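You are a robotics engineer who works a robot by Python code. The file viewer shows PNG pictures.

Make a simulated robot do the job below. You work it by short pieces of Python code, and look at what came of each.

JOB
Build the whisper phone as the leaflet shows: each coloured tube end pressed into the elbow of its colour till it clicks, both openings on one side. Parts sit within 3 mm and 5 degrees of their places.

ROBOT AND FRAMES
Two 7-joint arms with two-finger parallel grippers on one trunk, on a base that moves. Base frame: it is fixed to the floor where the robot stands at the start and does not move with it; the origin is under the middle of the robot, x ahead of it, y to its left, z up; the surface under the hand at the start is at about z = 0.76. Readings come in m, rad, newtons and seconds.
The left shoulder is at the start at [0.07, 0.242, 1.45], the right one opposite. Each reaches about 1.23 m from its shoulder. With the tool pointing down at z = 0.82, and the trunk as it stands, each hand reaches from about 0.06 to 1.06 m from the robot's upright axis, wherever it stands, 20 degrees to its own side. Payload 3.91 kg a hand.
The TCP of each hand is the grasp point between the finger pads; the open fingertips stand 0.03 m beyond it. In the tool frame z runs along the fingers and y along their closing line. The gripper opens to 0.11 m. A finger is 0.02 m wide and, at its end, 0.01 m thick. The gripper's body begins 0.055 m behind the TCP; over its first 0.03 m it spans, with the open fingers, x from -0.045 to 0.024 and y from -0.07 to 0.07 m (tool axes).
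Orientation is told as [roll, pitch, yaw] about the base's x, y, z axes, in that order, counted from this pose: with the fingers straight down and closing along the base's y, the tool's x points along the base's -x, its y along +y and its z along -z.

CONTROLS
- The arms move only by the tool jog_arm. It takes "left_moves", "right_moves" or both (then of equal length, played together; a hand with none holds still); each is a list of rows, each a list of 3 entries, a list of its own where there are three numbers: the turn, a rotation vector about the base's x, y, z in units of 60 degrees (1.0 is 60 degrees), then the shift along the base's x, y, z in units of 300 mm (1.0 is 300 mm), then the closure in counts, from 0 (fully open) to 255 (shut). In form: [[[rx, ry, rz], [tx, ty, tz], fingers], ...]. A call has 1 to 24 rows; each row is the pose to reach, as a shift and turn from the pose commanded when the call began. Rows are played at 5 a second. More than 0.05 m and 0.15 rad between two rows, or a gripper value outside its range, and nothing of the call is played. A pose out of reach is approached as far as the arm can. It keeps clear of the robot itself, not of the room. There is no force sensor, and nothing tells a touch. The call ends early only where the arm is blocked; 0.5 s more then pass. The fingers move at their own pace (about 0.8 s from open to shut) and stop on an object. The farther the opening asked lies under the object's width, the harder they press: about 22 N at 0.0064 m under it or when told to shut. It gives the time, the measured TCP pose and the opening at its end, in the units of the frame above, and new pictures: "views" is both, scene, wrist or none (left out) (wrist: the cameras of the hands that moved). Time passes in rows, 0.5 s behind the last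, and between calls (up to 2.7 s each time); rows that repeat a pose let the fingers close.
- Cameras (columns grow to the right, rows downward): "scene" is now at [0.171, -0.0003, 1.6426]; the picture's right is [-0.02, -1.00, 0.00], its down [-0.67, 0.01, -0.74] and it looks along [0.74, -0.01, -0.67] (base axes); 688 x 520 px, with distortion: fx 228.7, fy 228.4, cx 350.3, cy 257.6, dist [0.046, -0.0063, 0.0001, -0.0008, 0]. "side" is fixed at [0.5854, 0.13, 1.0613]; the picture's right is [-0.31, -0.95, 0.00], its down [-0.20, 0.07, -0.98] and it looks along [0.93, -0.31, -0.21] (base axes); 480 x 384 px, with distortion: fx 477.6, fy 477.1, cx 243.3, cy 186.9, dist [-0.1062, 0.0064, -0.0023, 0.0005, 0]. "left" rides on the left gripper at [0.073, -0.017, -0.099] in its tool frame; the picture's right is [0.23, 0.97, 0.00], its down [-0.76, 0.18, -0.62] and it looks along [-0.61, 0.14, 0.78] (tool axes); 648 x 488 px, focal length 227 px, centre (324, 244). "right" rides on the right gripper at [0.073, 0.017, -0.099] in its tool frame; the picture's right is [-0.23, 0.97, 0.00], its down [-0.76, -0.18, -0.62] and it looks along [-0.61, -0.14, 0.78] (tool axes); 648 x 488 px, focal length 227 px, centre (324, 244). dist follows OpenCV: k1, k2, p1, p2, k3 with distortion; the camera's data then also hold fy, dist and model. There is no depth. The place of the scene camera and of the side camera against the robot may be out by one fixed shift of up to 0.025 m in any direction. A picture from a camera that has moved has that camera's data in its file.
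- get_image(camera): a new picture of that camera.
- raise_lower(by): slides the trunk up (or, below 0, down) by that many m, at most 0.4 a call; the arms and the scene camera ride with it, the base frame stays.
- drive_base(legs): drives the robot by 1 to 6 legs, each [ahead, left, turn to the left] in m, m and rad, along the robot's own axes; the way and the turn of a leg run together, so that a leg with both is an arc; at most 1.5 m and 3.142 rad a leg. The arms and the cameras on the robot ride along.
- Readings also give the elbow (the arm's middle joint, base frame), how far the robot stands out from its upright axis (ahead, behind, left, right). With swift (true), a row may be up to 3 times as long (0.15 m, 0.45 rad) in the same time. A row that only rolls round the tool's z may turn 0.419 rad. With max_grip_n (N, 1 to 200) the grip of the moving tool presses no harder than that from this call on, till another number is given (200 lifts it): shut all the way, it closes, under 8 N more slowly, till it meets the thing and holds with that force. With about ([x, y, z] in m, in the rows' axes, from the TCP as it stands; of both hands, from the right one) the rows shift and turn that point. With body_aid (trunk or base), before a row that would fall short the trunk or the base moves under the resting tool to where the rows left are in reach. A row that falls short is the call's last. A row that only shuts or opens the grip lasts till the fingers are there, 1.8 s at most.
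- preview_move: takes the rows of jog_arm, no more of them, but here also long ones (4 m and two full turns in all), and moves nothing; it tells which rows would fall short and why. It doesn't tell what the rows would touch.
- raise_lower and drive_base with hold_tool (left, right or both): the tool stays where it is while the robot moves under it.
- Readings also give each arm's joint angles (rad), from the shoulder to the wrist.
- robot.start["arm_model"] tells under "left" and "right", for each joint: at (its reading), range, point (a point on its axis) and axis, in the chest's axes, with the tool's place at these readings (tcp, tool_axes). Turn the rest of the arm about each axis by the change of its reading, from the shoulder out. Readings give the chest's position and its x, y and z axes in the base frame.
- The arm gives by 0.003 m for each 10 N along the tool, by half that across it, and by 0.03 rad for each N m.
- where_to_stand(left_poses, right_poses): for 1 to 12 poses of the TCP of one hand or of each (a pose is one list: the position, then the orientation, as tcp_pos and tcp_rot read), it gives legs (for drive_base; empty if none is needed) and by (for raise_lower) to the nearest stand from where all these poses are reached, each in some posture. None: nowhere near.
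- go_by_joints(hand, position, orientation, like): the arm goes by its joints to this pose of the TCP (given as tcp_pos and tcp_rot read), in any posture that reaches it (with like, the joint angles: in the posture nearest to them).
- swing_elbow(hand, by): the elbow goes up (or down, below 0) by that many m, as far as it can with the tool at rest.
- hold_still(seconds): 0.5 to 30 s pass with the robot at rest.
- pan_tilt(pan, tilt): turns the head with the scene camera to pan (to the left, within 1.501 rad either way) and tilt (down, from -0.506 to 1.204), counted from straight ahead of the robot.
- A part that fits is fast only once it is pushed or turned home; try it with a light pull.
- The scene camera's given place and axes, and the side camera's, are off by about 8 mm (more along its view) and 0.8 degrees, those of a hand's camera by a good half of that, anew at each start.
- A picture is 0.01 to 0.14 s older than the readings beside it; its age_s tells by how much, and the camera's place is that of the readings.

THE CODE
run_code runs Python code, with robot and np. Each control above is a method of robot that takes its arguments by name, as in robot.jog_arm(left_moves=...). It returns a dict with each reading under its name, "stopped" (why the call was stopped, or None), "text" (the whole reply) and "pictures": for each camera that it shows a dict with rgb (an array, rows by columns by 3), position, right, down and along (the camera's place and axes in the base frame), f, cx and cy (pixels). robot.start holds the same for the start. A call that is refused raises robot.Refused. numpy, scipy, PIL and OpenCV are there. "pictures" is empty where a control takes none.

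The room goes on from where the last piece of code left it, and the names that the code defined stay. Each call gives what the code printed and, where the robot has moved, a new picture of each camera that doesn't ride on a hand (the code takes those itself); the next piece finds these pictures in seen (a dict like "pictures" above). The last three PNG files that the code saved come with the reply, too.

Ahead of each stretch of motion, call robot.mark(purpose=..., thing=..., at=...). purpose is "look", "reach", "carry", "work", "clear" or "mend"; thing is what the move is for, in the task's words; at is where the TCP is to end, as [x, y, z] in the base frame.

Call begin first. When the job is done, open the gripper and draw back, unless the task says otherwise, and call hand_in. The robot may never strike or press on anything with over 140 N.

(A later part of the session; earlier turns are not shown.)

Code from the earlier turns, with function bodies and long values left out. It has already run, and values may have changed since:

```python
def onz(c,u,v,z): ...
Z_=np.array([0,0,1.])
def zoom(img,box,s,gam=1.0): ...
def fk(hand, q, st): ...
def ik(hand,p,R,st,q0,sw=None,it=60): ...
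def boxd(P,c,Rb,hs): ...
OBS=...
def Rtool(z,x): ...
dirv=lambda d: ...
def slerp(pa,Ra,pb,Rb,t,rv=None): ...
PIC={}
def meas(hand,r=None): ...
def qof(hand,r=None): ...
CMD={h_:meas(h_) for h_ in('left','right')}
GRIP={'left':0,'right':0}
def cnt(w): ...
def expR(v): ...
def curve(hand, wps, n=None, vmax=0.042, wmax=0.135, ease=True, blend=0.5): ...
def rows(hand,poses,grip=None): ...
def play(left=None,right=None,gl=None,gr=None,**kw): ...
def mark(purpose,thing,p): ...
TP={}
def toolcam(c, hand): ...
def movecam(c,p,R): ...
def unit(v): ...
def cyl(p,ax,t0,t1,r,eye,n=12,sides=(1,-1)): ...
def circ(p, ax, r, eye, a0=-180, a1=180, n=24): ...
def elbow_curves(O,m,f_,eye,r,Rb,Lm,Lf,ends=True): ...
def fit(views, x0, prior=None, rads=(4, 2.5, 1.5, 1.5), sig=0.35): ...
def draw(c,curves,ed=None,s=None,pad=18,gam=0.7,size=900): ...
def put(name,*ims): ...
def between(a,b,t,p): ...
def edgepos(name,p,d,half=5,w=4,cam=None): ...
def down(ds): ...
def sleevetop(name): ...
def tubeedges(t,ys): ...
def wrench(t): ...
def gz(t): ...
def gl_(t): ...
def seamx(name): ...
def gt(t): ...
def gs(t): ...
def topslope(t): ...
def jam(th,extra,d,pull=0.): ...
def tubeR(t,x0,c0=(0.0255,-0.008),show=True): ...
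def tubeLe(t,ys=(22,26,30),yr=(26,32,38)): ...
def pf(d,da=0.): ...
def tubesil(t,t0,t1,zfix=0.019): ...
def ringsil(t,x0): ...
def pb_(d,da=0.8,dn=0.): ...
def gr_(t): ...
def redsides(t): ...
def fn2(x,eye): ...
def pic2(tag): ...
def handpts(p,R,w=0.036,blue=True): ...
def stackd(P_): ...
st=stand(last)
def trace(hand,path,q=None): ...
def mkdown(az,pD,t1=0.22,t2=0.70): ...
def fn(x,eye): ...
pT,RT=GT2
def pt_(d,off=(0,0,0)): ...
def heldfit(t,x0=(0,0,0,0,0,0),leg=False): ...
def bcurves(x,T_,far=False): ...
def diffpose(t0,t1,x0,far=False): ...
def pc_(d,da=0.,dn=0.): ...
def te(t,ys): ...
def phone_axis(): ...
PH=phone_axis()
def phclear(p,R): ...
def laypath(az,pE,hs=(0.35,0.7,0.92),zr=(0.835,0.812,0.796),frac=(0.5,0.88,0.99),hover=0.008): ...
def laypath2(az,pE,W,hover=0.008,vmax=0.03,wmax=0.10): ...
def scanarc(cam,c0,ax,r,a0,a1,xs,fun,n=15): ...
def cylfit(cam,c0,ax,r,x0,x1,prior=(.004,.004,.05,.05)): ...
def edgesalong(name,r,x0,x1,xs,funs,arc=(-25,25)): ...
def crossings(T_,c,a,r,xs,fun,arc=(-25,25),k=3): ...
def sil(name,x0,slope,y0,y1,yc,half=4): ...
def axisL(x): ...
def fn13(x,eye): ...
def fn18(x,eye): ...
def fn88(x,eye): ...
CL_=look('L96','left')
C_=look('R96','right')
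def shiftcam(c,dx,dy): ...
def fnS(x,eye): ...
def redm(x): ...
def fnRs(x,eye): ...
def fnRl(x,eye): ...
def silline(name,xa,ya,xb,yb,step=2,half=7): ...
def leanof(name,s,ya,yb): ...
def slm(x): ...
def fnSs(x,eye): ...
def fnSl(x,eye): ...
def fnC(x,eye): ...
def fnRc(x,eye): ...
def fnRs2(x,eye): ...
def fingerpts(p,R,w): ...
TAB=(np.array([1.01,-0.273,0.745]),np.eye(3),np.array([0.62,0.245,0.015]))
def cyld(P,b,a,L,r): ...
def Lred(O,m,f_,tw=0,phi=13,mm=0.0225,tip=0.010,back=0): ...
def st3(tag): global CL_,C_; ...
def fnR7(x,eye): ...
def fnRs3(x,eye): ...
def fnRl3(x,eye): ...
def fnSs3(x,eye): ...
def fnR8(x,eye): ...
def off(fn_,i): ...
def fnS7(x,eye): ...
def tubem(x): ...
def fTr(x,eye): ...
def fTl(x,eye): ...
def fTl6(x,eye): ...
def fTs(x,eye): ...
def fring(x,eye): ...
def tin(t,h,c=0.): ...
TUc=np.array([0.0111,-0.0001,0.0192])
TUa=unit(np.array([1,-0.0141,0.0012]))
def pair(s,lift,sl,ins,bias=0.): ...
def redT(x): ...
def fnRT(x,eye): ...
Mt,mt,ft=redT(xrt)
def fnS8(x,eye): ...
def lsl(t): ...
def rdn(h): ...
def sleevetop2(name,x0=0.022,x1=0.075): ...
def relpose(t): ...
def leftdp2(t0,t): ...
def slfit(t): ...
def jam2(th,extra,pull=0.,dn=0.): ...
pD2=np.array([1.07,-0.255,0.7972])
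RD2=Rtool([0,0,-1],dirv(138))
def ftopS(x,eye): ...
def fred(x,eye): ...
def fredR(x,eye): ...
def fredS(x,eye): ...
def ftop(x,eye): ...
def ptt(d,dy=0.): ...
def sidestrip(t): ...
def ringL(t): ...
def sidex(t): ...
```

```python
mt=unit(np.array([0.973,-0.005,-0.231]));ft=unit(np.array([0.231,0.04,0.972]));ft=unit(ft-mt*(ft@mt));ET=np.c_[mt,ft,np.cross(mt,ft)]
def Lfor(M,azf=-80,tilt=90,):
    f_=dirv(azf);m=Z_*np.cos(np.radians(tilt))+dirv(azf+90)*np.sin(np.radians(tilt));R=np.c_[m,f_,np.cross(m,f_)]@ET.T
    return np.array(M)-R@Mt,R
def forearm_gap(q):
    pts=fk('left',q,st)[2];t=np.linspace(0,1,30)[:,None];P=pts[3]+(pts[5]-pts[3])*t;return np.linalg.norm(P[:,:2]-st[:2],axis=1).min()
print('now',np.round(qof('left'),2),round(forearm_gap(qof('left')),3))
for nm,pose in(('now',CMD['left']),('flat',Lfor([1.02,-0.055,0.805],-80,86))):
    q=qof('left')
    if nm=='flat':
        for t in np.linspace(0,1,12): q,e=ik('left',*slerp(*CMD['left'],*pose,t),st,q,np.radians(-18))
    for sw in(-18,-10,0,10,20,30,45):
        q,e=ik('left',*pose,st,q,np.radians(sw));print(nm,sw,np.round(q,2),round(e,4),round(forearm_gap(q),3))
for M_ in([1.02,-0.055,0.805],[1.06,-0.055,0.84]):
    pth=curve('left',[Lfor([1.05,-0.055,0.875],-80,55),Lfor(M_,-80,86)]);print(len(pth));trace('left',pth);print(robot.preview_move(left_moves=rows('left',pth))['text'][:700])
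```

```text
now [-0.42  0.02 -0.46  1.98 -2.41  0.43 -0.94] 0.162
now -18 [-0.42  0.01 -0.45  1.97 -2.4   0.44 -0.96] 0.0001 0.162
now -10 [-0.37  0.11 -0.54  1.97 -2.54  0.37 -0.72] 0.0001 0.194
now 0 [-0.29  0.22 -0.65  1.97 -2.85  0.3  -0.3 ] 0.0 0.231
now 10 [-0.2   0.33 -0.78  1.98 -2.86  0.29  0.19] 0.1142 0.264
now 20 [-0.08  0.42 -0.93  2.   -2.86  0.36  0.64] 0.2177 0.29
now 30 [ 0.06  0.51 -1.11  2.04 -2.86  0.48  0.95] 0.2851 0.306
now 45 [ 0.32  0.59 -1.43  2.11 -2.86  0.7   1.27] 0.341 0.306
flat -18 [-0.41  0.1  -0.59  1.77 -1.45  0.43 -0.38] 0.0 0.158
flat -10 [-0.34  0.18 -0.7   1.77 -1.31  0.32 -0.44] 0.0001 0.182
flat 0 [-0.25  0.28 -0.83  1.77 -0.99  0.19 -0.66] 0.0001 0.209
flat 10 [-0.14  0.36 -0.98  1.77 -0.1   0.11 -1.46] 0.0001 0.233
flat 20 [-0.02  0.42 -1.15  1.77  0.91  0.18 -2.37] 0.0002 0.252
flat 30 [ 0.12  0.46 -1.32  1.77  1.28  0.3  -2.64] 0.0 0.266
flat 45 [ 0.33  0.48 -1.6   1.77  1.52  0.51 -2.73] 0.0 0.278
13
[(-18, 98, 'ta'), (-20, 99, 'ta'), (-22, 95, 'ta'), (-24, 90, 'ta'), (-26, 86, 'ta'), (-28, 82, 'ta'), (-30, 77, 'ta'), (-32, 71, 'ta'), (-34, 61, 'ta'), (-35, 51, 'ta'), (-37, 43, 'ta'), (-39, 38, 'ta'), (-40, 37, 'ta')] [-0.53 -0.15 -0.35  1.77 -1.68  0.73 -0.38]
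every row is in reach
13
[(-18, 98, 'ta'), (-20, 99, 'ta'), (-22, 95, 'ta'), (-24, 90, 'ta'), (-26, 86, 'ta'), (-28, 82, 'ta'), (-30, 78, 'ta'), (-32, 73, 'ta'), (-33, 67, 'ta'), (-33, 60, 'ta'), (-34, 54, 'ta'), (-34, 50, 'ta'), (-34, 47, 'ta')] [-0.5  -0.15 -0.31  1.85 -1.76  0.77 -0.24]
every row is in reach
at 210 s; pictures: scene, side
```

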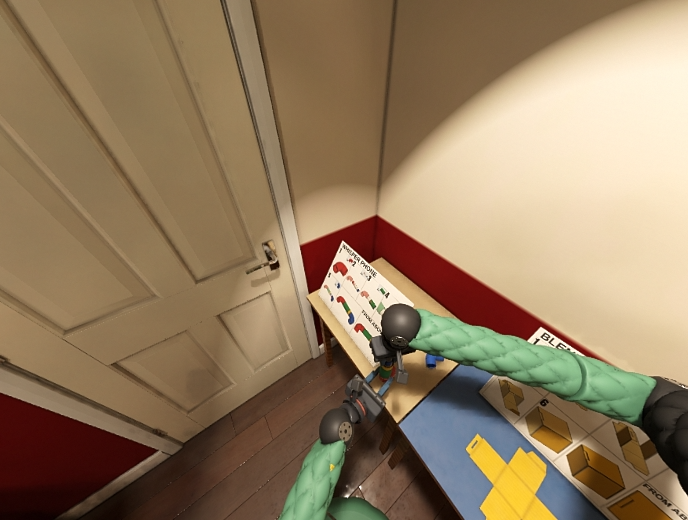

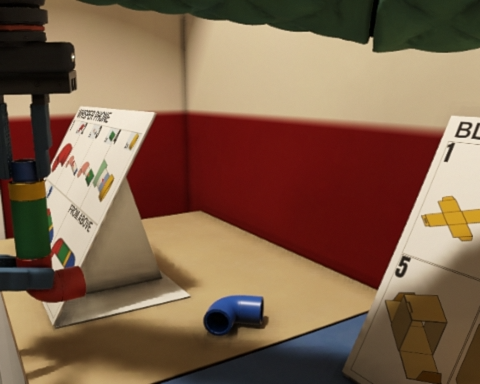

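```python
c2=movecam(toolcam(PIC['L102'],'left'),*TP['L102'])
print('blend net corners',[np.round(onz(c2,u,v,0.761),3) for u,v in((508,252),(520,290),(545,234),(560,230),(585,313))])
MH=np.array([0.997,-0.058,0.811]);LH=Lfor(MH,-80,88);mH=LH[1]@mt;fH=LH[1]@ft
def Rfor(M,m,f_,d):   # right hand with the blue elbow d from home
    Eb=np.c_[TUa,unit(np.array([0,-1.,0])-TUa*(-TUa[1])),np.zeros(3)];Eb[:,2]=np.cross(Eb[:,0],Eb[:,1])
    R=np.c_[-m,f_,np.cross(-m,f_)]@Eb.T;return M+(0.080+d)*m-R@TUc,R
RH=Rfor(MH,mH,fH,0.0);RH0=Rfor(MH,mH,fH,0.028);print(np.round(LH[0],3),np.round(RH[0],3),np.round(RH[1],2))
print('left finger/body to table',[round(boxd(P_,*TAB).min()*1e3) for P_ in(fingerpts(*LH,0.036),fingerpts(*LH,0.044),handpts(*LH,0.036,False)[96:])])
print('blue to leaflet',[round((boxd(x_[0]+PH[:8]@x_[1].T,*OBS['leaf']).min()-0.018)*1e3) for x_ in(RH,RH0)],'hand to leaflet',[round(boxd(handpts(*x_,0.036,False),*OBS['leaf']).min()*1e3) for x_ in(RH,RH0)])
print('hand-hand',round(np.linalg.norm(handpts(*LH,0.036,False)[:,None]-handpts(*RH)[None],axis=2).min()*1e3))
qb=ik('right',pD2,RD2,st,np.array([0.44,0.941,-1.087,1.89,0.829,-1.311,1.025]))[0]
sv=CMD['right'];CMD['right']=(pD2,RD2)
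pth=curve('right',[(pD2+[0,0,0.05],RD2),between((pD2,RD2),RH0,0.5,[1.075,-0.15,0.885]),between((pD2,RD2),RH0,0.95,RH0[0]+[-0.002,-0.01,0.05]),RH0]);q_=trace('right',pth,qb)
CMD['right']=RH;RE=Rtool([0,0,-1],dirv(262));pE=np.array([1.088,-0.092,0.797])
pth=curve('right',[between(RH,(pE,RE),0.55,[1.078,-0.065,0.825]),(pE+[0,0,0.012],RE),(pE,RE)]);trace('right',pth,q_);CMD['right']=sv
print([min(phclear(*x_).items(),key=lambda kv:kv[1]+(30 if kv[0]=='table' else 0)) for x_ in pth]);print(np.round(pE+PH[[0,6,16,-1]]@RE.T,3))
```

```text
blend net corners [array([ 0.856, -0.215,  0.761]), array([ 0.857, -0.153,  0.761]), array([ 0.771, -0.29 ,  0.761]), array([ 0.732, -0.316,  0.761]), array([ 0.769, -0.152,  0.761])]
[ 0.978 -0.044  0.811] [ 1.086 -0.042  0.833] [[-0.99 -0.16  0.03]
 [-0.16  0.99  0.01]
 [-0.03  0.   -1.  ]]
left finger/body to table [12, 8, 83]
blue to leaflet [32, 9] hand to leaflet [45, 36]
hand-hand 33
[(79, 60, 'le'), (79, 44, 'le'), (78, 36, 'le'), (76, 43, 'le'), (74, 53, 'le'), (72, 53, 'le'), (70, 50, 'le'), (68, 54, 'le'), (67, 54, 'le'), (67, 49, 'le')] [ 0.55  0.73 -1.35  2.07  0.68 -1.46  0.53]
[(69, 61, 'le'), (70, 58, 'le'), (72, 55, 'le'), (74, 52, 'le'), (75, 50, 'le'), (77, 48, 'le'), (78, 44, 'le'), (80, 41, 'le'), (81, 37, 'le'), (83, 33, 'le'), (84, 30, 'le'), (84, 25, 'le')] [ 0.77  0.82 -1.63  2.    0.77 -1.26 -0.69]
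[('leaf', 30), ('leaf', 28), ('leaf', 26), ('leaf', 25), ('leaf', 24), ('leaf', 24), ('leaf', 23), ('leaf', 21), ('leaf', 20), ('leaf', 19), ('leaf', 18), ('leaf', 17)]
[[ 1.138 -0.068  0.779]
 [ 1.089 -0.083  0.779]
 [ 1.072 -0.202  0.779]
 [ 1.115 -0.231  0.779]]
at 210 s; pictures: none, as the robot has not moved
```

```python
MH=np.array([0.988,-0.060,0.811]);LH=Lfor(MH,-80,88);mH=LH[1]@mt;fH=LH[1]@ft
G0=ptt(-1.6,0.6);bh=(np.array([1.0705,-0.2555,0.797+0.04]),RD2)
sv=CMD['right'];CMD['right']=G0
upT=(G0[0]-0.04*RT[:,2],RT)
mid=curve('right',[upT,between(upT,bh,0.3,[1.092,-0.125,1.045]),between(upT,bh,0.8,[1.07,-0.245,0.95]),bh],blend=0.3,vmax=0.036);CMD['right']=sv
pr_=[ptt(0,0.7),G0,G0]+mid;gr=[255,255]+[cnt(0.05)]*(len(pr_)-2)
midL=curve('left',[Lfor([1.045,-0.058,0.872],-80,48),LH],wmax=0.125)
n0=7;pl_=[CMD['left']]*n0+midL
N=max(len(pl_),len(pr_));pl_+=[pl_[-1]]*(N-len(pl_));gr+=[gr[-1]]*(N-len(pr_));pr_+=[pr_[-1]]*(N-len(pr_));print(N,len(mid),len(midL))
trace('right',pr_);trace('left',pl_)
def stackpts(L): return np.array([L[0]+L[1]@(Mt+t*mt) for t in np.linspace(-0.04,0.088,10)]+[L[0]+L[1]@(Mt-0.042*mt+t*ft) for t in(0.02,0.035)])
print([round((np.linalg.norm(stackpts(a)[:,None]-handpts(*b,0.05,False)[None],axis=2).min()-0.018)*1e3) for a,b in zip(pl_,pr_)])
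print([round(boxd(np.r_[fingerpts(*x_,0.036),handpts(*x_,0.036,False)[96:]],*TAB).min()*1e3) for x_ in pl_]);print([round((boxd(stackpts(a),*OBS['leaf']).min()-0.018)*1e3) for a in pl_])
print(robot.preview_move(left_moves=rows('left',pl_),right_moves=rows('right',pr_,gr))['text'][:300])
```

```text
21 12 14
[(64, 70, 'bl'), (64, 70, 'bl'), (64, 70, 'bl'), (64, 71, 'bl'), (65, 68, 'wa'), (67, 57, 'wa'), (70, 50, 'wa'), (72, 48, 'wa'), (74, 47, 'wa'), (76, 47, 'le'), (78, 36, 'le'), (79, 35, 'le'), (79, 39, 'le'), (79, 47, 'le'), (79, 52, 'le'), (79, 52, 'le'), (79, 52, 'le'), (79, 52, 'le'), (79, 52, 'le'), (79, 52, 'le'), (79, 52, 'le')] [ 0.46  0.96 -1.07  1.94  0.87 -1.35  1.03]
[(-17, 96, 'ta'), (-17, 96, 'ta'), (-17, 96, 'ta'), (-17, 96, 'ta'), (-17, 96, 'ta'), (-17, 96, 'ta'), (-17, 96, 'ta'), (-18, 98, 'ta'), (-20, 98, 'ta'), (-22, 93, 'ta'), (-25, 88, 'ta'), (-27, 83, 'ta'), (-29, 79, 'ta'), (-31, 73, 'ta'), (-33, 66, 'ta'), (-35, 58, 'ta'), (-37, 50, 'ta'), (-39, 43, 'ta'), (-41, 38, 'ta'), (-43, 34, 'ta'), (-44, 33, 'ta')] [-0.57 -0.16 -0.38  1.78 -1.67  0.71 -0.38]
[7, 7, 7, 8, 17, 23, 36, 55, 82, 95, 108, 111, 110, 97, 87, 92, 100, 108, 117, 125, 130]
[91, 91, 91, 91, 91, 91, 91, 89, 85, 82, 78, 75, 72, 67, 60, 51, 41, 31, 23, 16, 12]
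[37, 37, 37, 37, 37, 37, 37, 43, 55, 69, 84, 98, 102, 102, 98, 94, 89, 87, 86, 88, 89]
every row is in reach
at 210 s; pictures: scene, side
```

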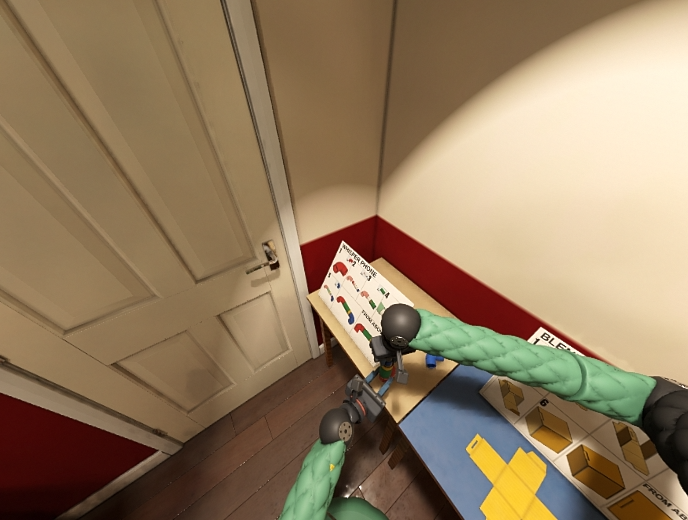

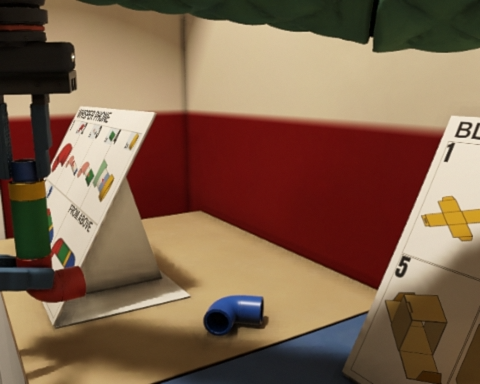

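```python
pL_,RL_=CMD['left']
for ang in(-0.17,-0.5,-1.0,-1.57):
    n_=int(np.ceil(abs(ang)/0.14));pth=[(pL_,expR(RL_[:,2]*ang*(i+1)/n_)@RL_) for i in range(n_)]
    pv=robot.preview_move(left_moves=rows('left',pth));print(ang,pv['text'][:400])
print([k for k in pv if k!='pictures'])
print(robot.start['text'][:1500])
```

```text
-0.17 every row is in reach
-0.5 every row is in reach
-1.0 every row is in reach
-1.57 every row is in reach
['stopped', 'text', 'every row is in reach']
clock: 0.0
left_tcp_pos: [0.7363, 0.2527, 0.9883]
left_tcp_rot: [-0.001, 0.002, 0.0]
left_width: 0.1099
left_joint angles: [0.67, 0.719, -0.85, 1.782, 0.951, -1.712, 0.773]
left_elbow: [0.3523, 0.5777, 1.1324]
right_tcp_pos: [0.4955, -0.2193, 0.9199]
right_tcp_rot: [-0.002, 0.002, 0.0]
right_width: 0.1098
right_joint angles: [-0.096, 0.3, -0.237, 2.203, 0.295, -2.011, 0.405]
right_elbow: [0.0565, -0.3924, 0.9332]
trunk travel left (down, up): [-0.895, 0.045]
robot x, y, heading: [0.0036, -0.002, 0.005]
stands out: [0.798, 0.27, 0.679, 0.474]
chest position: [0.01, 0.002, 1.4494]
chest axes: [[1.0, 0.0, -0.0065], [0.0, 1.0, -0.0011], [0.0065, 0.0011, 1.0]]
head pan, tilt: [-0.019, 0.728]
at 210 s; pictures: scene, side
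```

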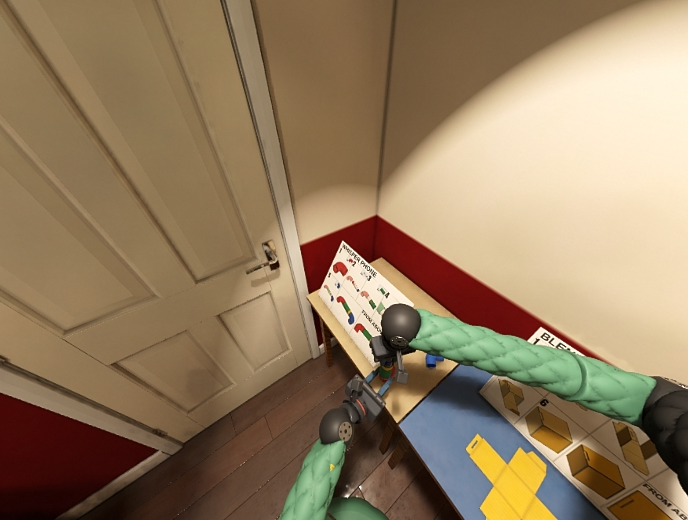

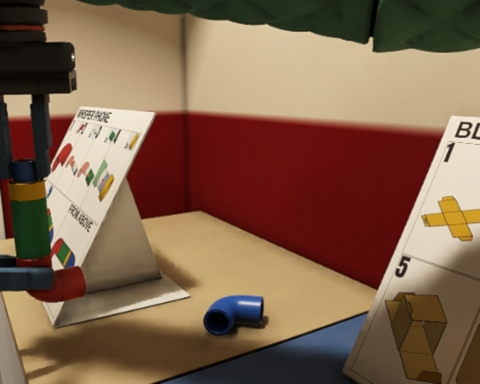

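```python
LH1=(LH[0]+[0,0,0.015],LH[1])
midL=curve('left',[Lfor([1.045,-0.058,0.875],-80,48),LH1],wmax=0.12)
pr_=[ptt(0,0.7),G0,G0]+mid;gr=[255,255]+[cnt(0.05)]*(len(pr_)-2);pl_=[CMD['left']]*7+midL
N=max(len(pl_),len(pr_));pl_+=[pl_[-1]]*(N-len(pl_));gr+=[gr[-1]]*(N-len(pr_));pr_+=[pr_[-1]]*(N-len(pr_));print(N)
mark('reach','blue elbow',bh[0]-[0,0,0.04])
r=play(left=pl_,right=pr_,gr=gr)
st3('115');print(forearm_gap(qof('left')))
put('o.png',zoom(CL_['f32'],(230,0,480,320),3,0.6),zoom(C_['f32'],(240,100,400,290),3,0.6),zoom(PIC['D115']['f32'],(0,200,280,384),2,0.7))
```

```text
22
t 214.8 stopped: None stand [ 0.782  0.311 -0.597  1.451]
  left [ 0.9677 -0.0441  0.8264] err [-1.3  1.4 -0. ] [ 0.2  -0.21 -0.33] w 0.0355 q [-0.433  0.099 -0.646  1.826 -1.508  0.389 -0.318] sw -22 clr 0.038 table
  right [ 1.0704 -0.2543  0.8374] err [-0.1  1.2  0.4] [0.16 0.09 0.17] w 0.0495 q [ 0.456  0.969 -1.065  1.953  0.864 -1.356  1.033] sw 79 clr 0.052 leaf
["left joints allow a turn about the tool's z of: [0.524, -5.76]", "right joints allow a turn about the tool's z of: [3.142, -4.189]"]
0.13571785952254226
at 215 s; pictures: scene, side, o.png
```

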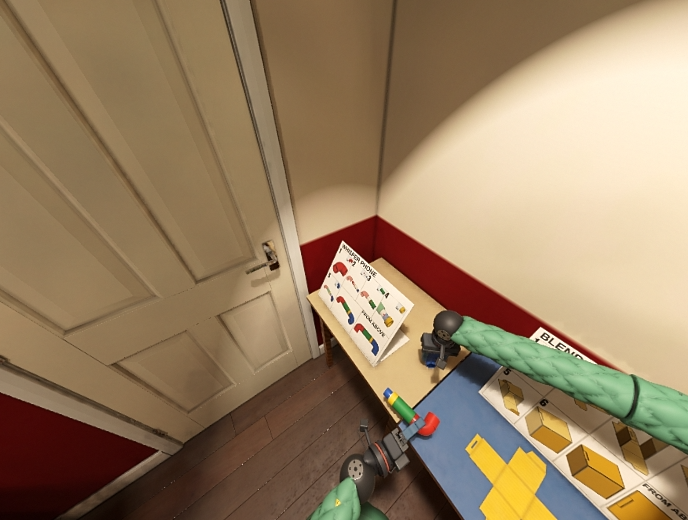

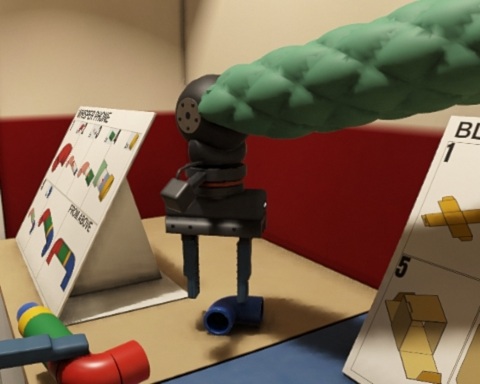

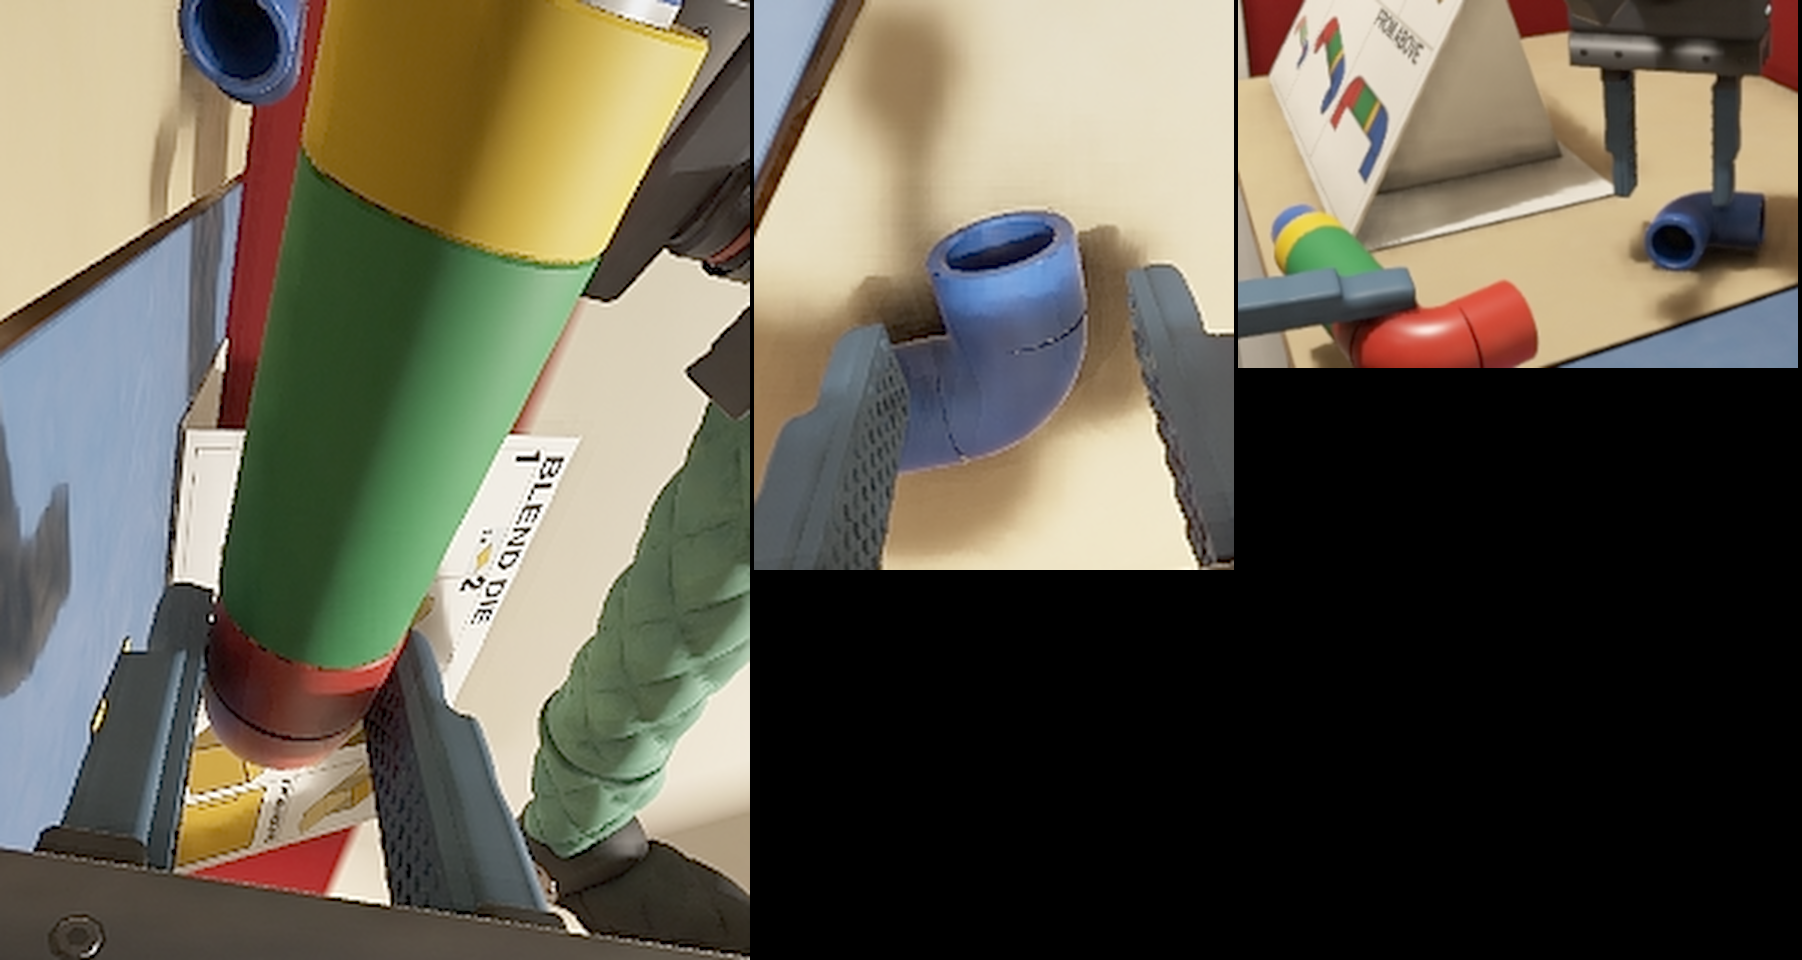

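```python
put('o.png',*[zoom(PIC['L'+t]['f32'],(400,0,475,40),6,0.6) for t in('111','112','114','115')])
for t in('108','111','112','114','115'):
    im=PIC['L'+t]['f32'];print(t,np.round([edgepos('L'+t,(454.5,3),(1,0.0),4,0),edgepos('L'+t,(453.5,6),(1,0.0),4,0),edgepos('L'+t,(325,245.5),(0,1),3,4)],2))
put('o2.png',zoom(PIC['L115']['f32'],(0,0,648,488),2,0.7))
```

```text
108 [-0.93 -0.78  1.04]
111 [1.06 0.43 1.02]
112 [2.71 3.2  1.04]
114 [1.07 1.05 1.03]
115 [1.02 0.4  1.01]
at 215 s; pictures: o.png, o2.png
```

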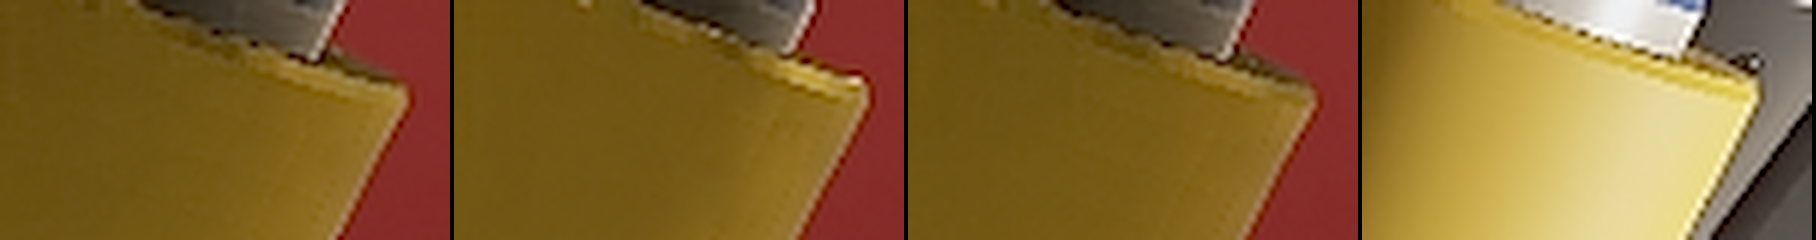

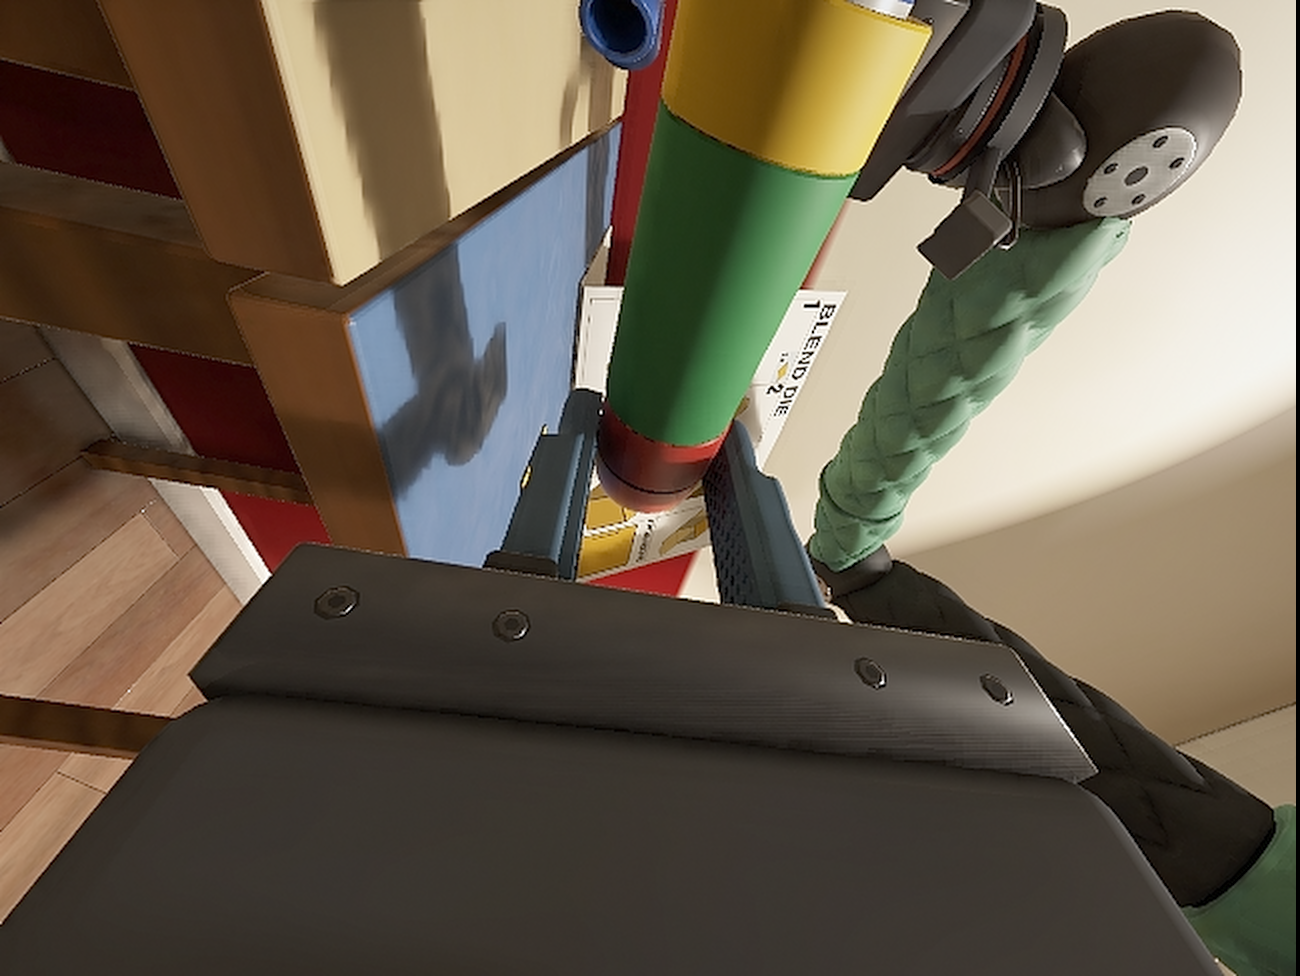

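```python
def blueT(x):  # in the right tool frame: mouth centre, axis, opening
    Q=expR(x[3:6]);return np.array([0.0111,0,0.0190])+x[:3],Q@np.array([1.,0,0]),Q@np.array([0,-1.,0])
def fblue(P,R,leg=True):
    def fn(x,eye):
        Mo,m,f_=blueT(x);Mo=P+R@Mo;m=R@m;f_=R@f_;O=Mo-0.042*m;S=elbow_curves(O,m,f_,eye,0.018,0.022,0.042,0.048,ends=False)
        out=[S[0]]+circ(Mo,m,0.0143,eye,-180,180,24)+circ(Mo-0.0004*m,m,0.018,eye,-60,60,12)+circ(Mo-0.0002*m,m,0.0178,eye,120,240,12)+circ(O+0.0218*m,m,0.018,eye,22,62,7)+circ(O+0.0222*f_,f_,0.018,eye,-50,-5,6)
        if leg: out+=cyl(O,m,0.026,0.04,0.018,eye,5)+cyl(O,f_,0.023,0.031,0.018,eye,4)
        return out
    return fn
P7,R7=TP['R107'];fn_=fblue(P7,R7)
x,ED=fit([(C_,fn_,None)],[0,0,0.001,0,0,0],prior=[.003,.003,.0005,.01,.01,.05],rads=(4,2.5,1.5,1.5));xb5=x
put('o.png',draw(C_,fn_(x,C_['position']),ED[0],s=8,gam=0.6))
Mo,m_,f_=blueT(x);Mo=P7+R7@Mo;m_=R7@m_;print(Mo,np.degrees(np.arctan2(m_[1],m_[0])))
P5,R5=TP['R115'];print('in tool now',R5.T@(Mo-P5),R5.T@m_,'offset',P5-CMD['right'][0])
```

```text
fit n 98 rms px 0.4 x(mm) [-0.75  0.24  1.63  1.78  8.53  2.7 ] sd [0.14 0.09 0.27 7.13 3.27 3.42]
[ 1.06314736 -0.2489477   0.77736159] 137.82049140500723
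in tool now [ 0.00932723 -0.00082491  0.06002349] [ 0.99994932  0.00784663 -0.00630731] offset [0.00022326 0.00080418 0.00036211]
at 215 s; pictures: o.png
```

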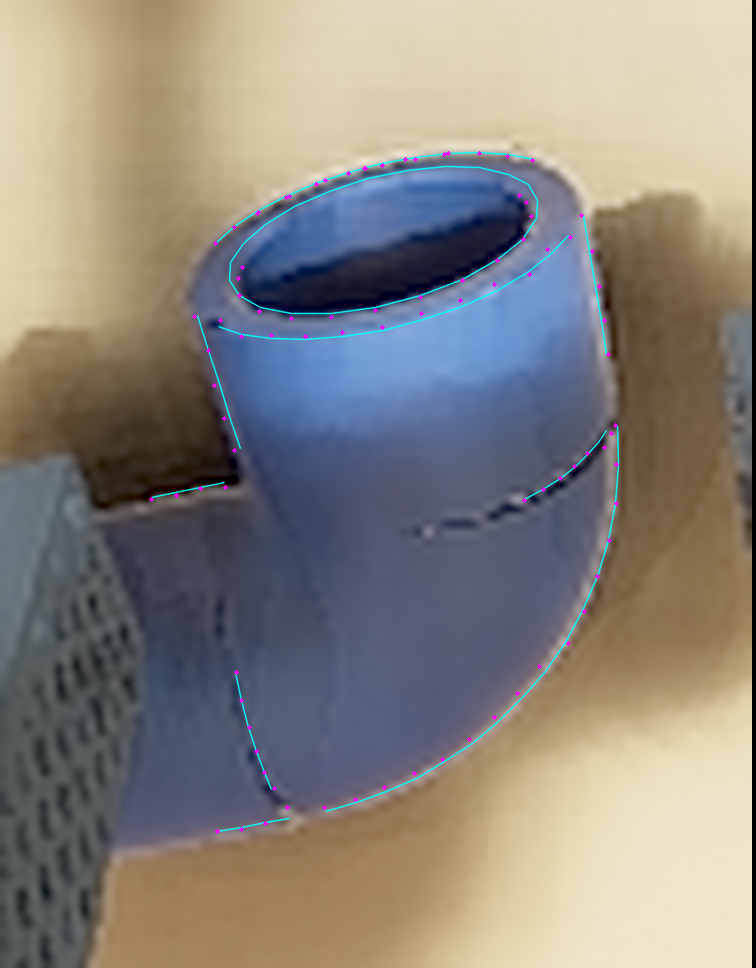

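```python
import inspect
put('a.png',zoom(PIC['R115']['rgb'],(0,0,648,488),1.5,0.7),zoom(PIC['L115']['rgb'],(0,0,648,488),1.5,0.7))
put('b.png',zoom(PIC['D115']['rgb'],(0,0,480,384),2.5,0.8))
print(TUc,TUa,Mt,mt,ft,MH,mH,fH,LH)
```

```text
[ 0.0111 -0.0001  0.0192] [ 0.99989989 -0.01409859  0.00119988] [ 0.01982703 -0.00039224  0.01336664] [ 0.97294406 -0.00499971 -0.23098672] [0.23099929 0.04000526 0.97213112] [ 0.988 -0.06   0.811] [0.98420783 0.1735424  0.0348995 ] [ 1.73648178e-01 -9.84807753e-01  3.00092243e-18] (array([ 0.96896702, -0.0455267 ,  0.81144831]), array([[ 0.99784232, -0.03231527, -0.0571527 ],
       [-0.05861631, -0.04632046, -0.99720537],
       [ 0.02957762,  0.9984038 , -0.04811471]]))
at 215 s; pictures: a.png, b.png
```

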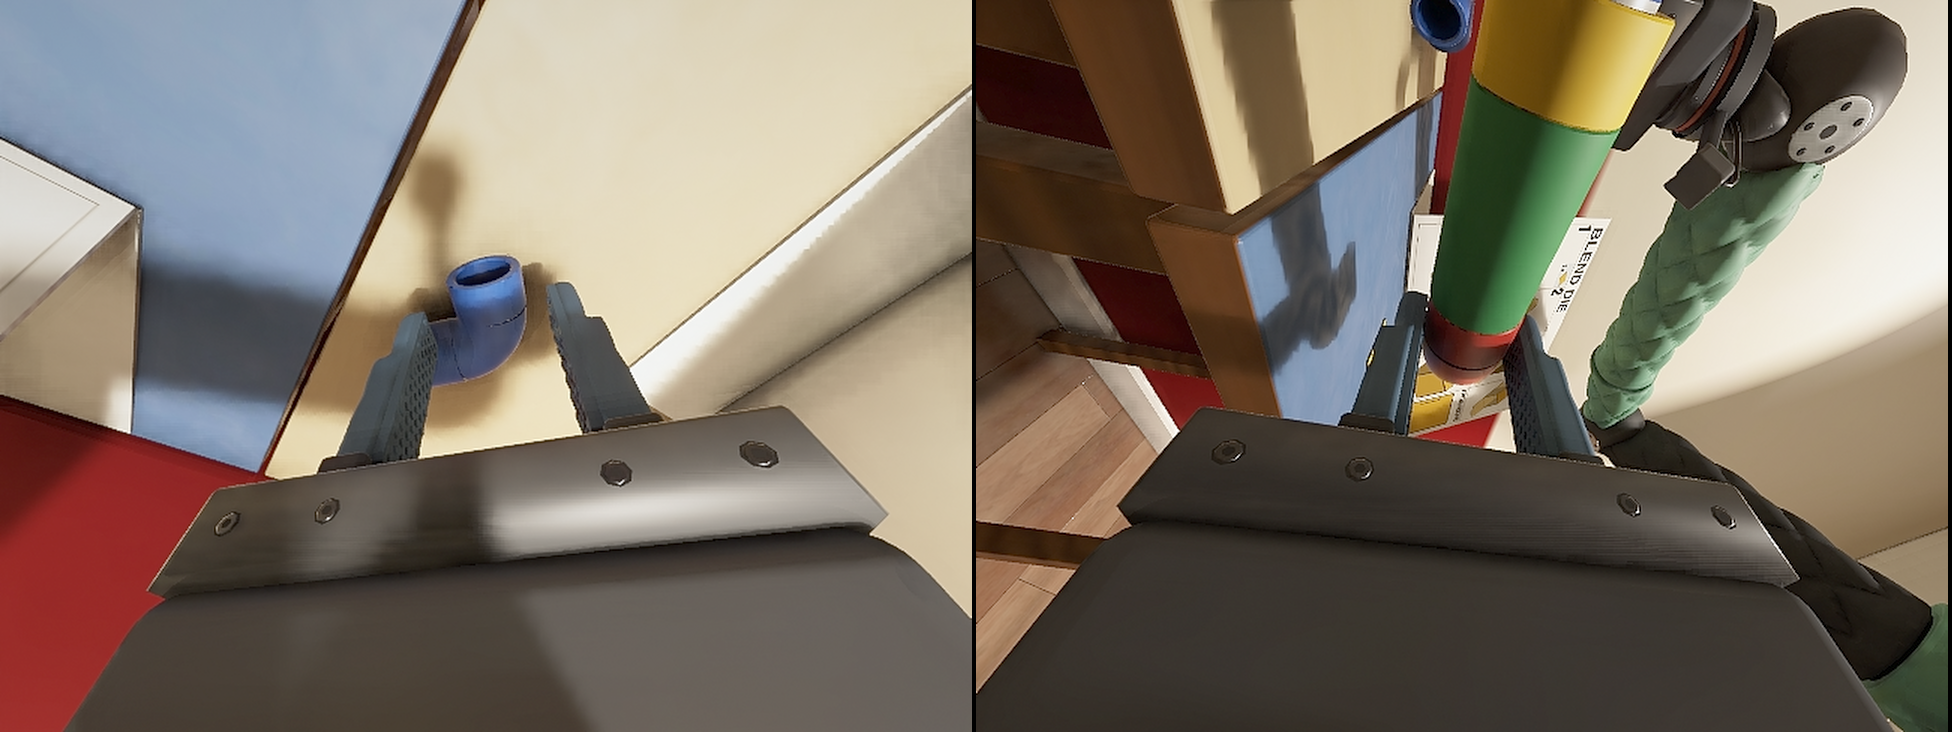

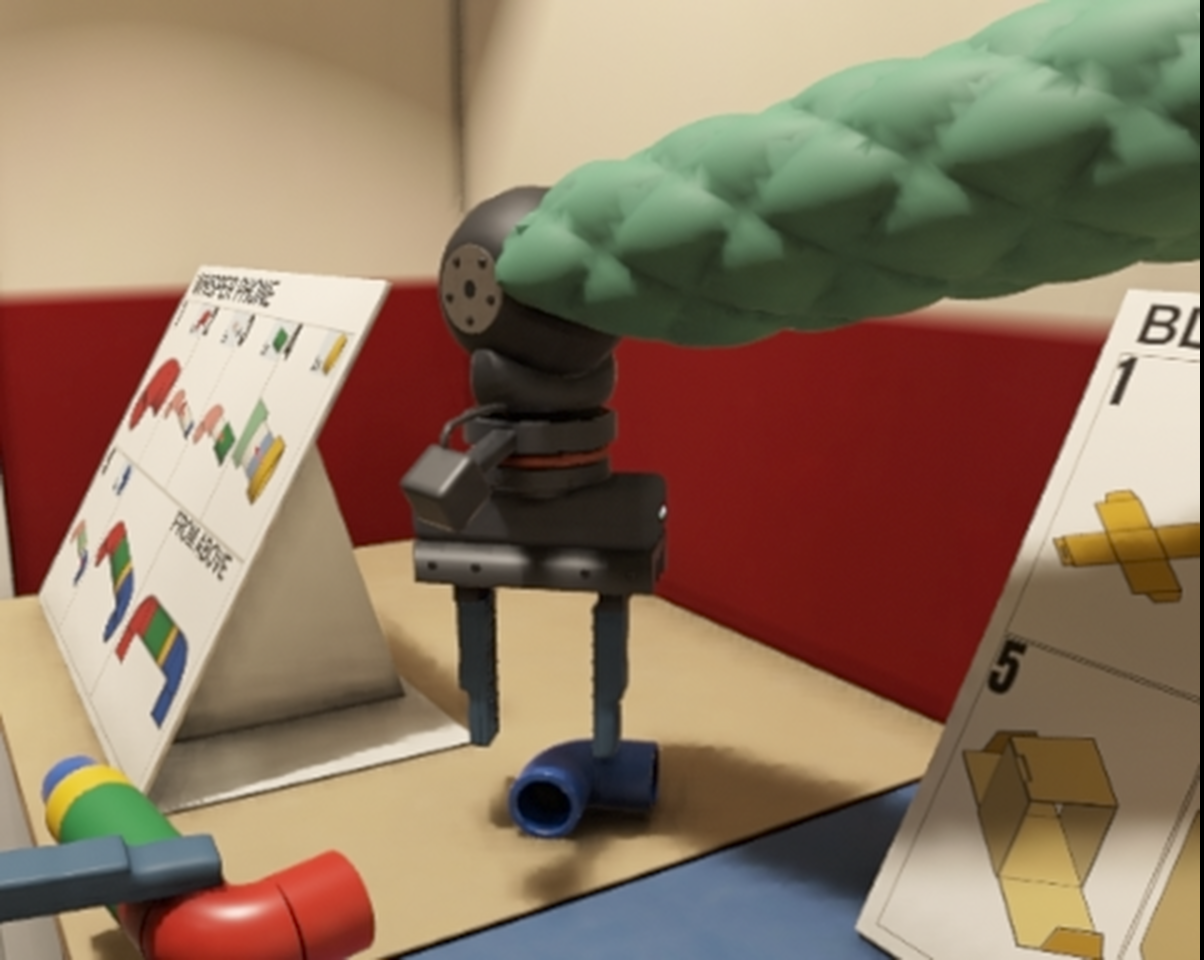

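```python
p0,R0=CMD['right']
pg=p0+R0@np.array([-0.0018,-0.0008,0.041])
mark('reach','blue elbow',pg)
path=curve('right',[(pg,R0)],vmax=0.016)
print(len(path))
g=[GRIP['right']]*len(path)+[255]
play(right=path+[path[-1]],gr=g,max_grip_n=200)
st3('116')
put('a.png',zoom(PIC['R116']['rgb'],(200,80,460,320),4,0.7))
put('b.png',zoom(PIC['D116']['rgb'],(0,200,320,384),4,0.8))
```

```text
5
t 216.9 stopped: None stand [ 0.781  0.311 -0.598  1.451]
  left [ 0.9676 -0.0441  0.8265] err [-1.4  1.4  0.1] [ 0.13 -0.32 -0.27] w 0.0355 q [-0.433  0.099 -0.646  1.826 -1.51   0.389 -0.318] sw -22 clr 0.038 table
  right [ 1.0732 -0.2567  0.7952] err [ 1.9  0.6 -0.8] [ 0.32  0.02 -0.06] w 0.0351 q [ 0.442  0.939 -1.089  1.88   0.84  -1.302  1.018] sw 79 clr 0.067 leaf
["right joints allow a turn about the tool's z of: [3.142, -4.538]"]
at 217 s; pictures: scene, side, a.png, b.png
```

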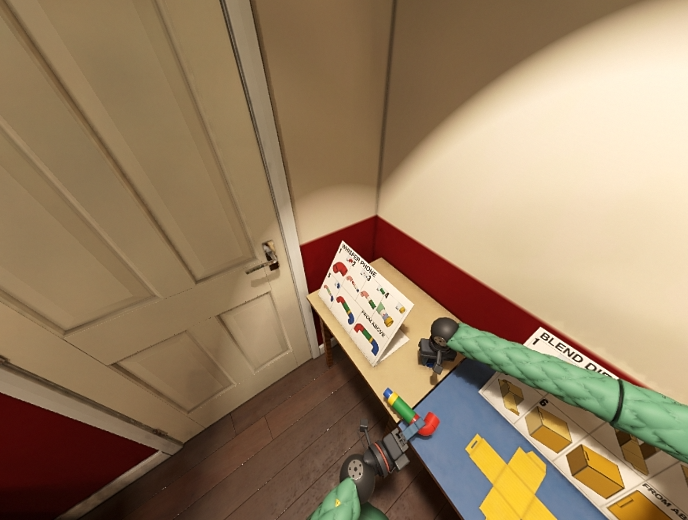

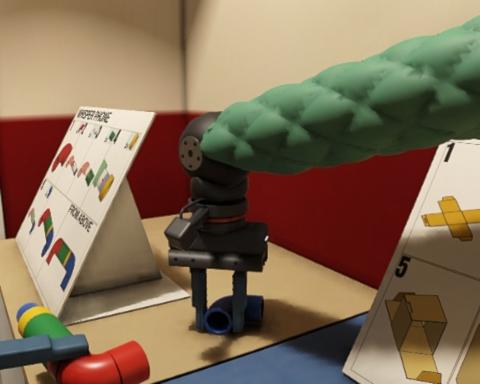

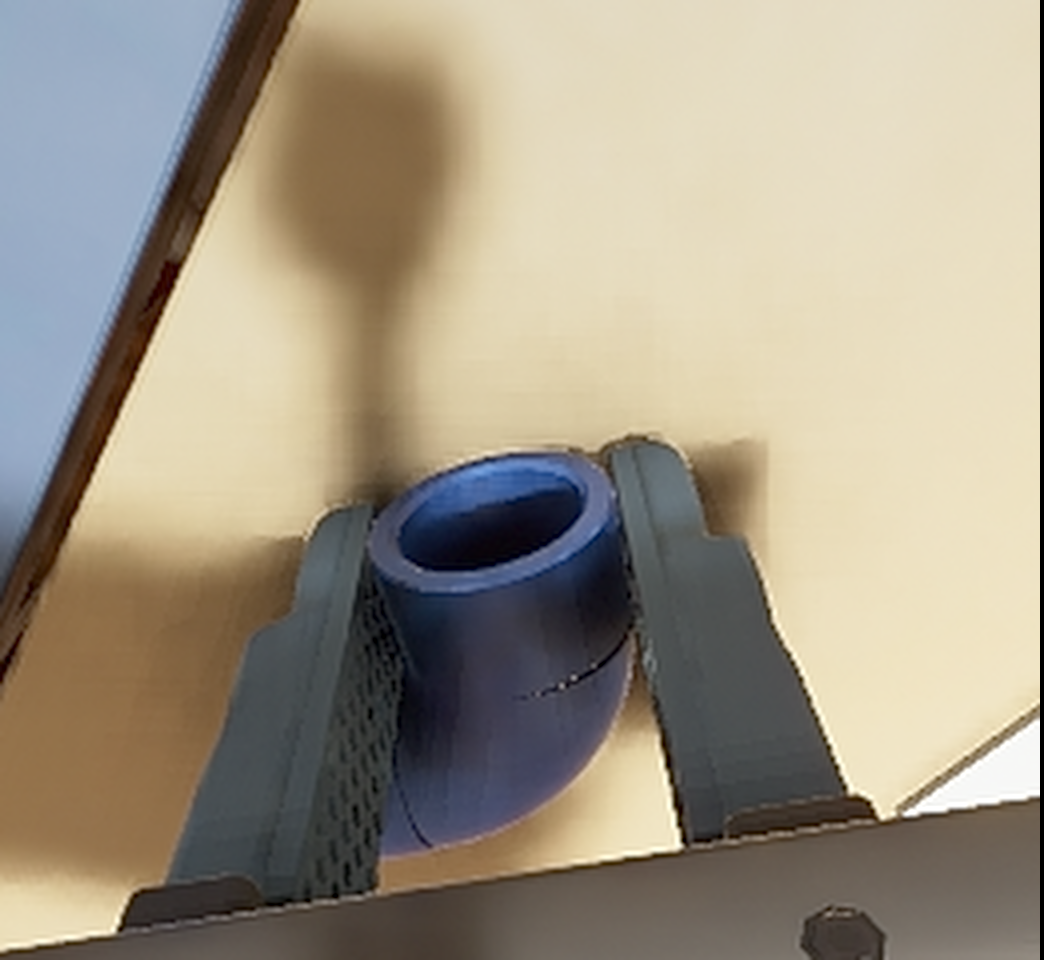

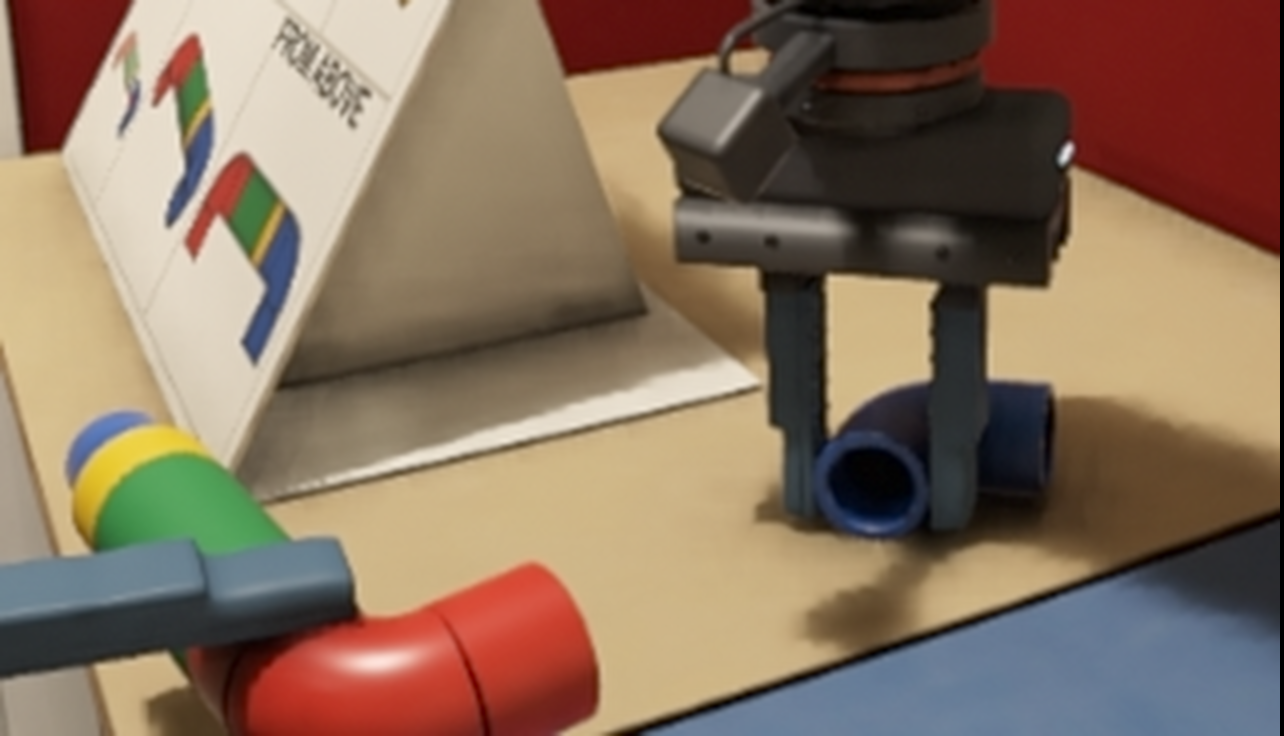

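```python
x116,im=heldfit('116')
print(np.array([0.0100,0.0003,0.0187])+x116[:3],np.degrees(x116[3:6]),seamx('R116'))
put('a.png',im)
print([k for k in PIC if k.startswith('R')][-40:])
print('latch',edgepos('L116',(454.5,3),(1,0.0),4,0),edgepos('L115',(454.5,3),(1,0.0),4,0))
pL,RL=TP['L116'];print(pL+RL@Mt,RL@mt,RL@ft)
pL,RL=meas('left');print(pL+RL@Mt,RL@mt,RL@ft)
```

```text
fit n 87 rms px 0.28 x(mm) [ 0.61 -0.18 -0.78 20.72 13.48  4.63  0.2 ] sd [0.14 0.07 0.22 7.02 2.68 2.82 0.08]
[0.01061251 0.00011993 0.01792227] [1.18715309 0.77255371 0.26547652] -9.650000000000027
['R79', 'R80', 'R81', 'R82a', 'R82b', 'R82c', 'R83', 'R84', 'R85', 'R86', 'R87', 'R88', 'R89', 'R90', 'R91', 'R92', 'R93', 'R94', 'R95', 'R96', 'R97', 'R98', 'R99', 'R100', 'R101', 'R102', 'R103', 'R104', 'R105', 'R106', 'R107', 'R108', 'R109', 'R110', 'R111', 'R112', 'R113', 'R114', 'R115', 'R116']
latch 1.0129846501388786 1.0158185266073867
[ 0.98655495 -0.05910486  0.82542346] [0.98496091 0.16791797 0.04068853] [ 0.16813122 -0.98576288 -0.00185262]
[ 0.9865545  -0.05866144  0.82612404] [0.98481478 0.16875155 0.04077693] [ 0.16894483 -0.98562463 -0.00131672]
at 217 s; pictures: a.png
```

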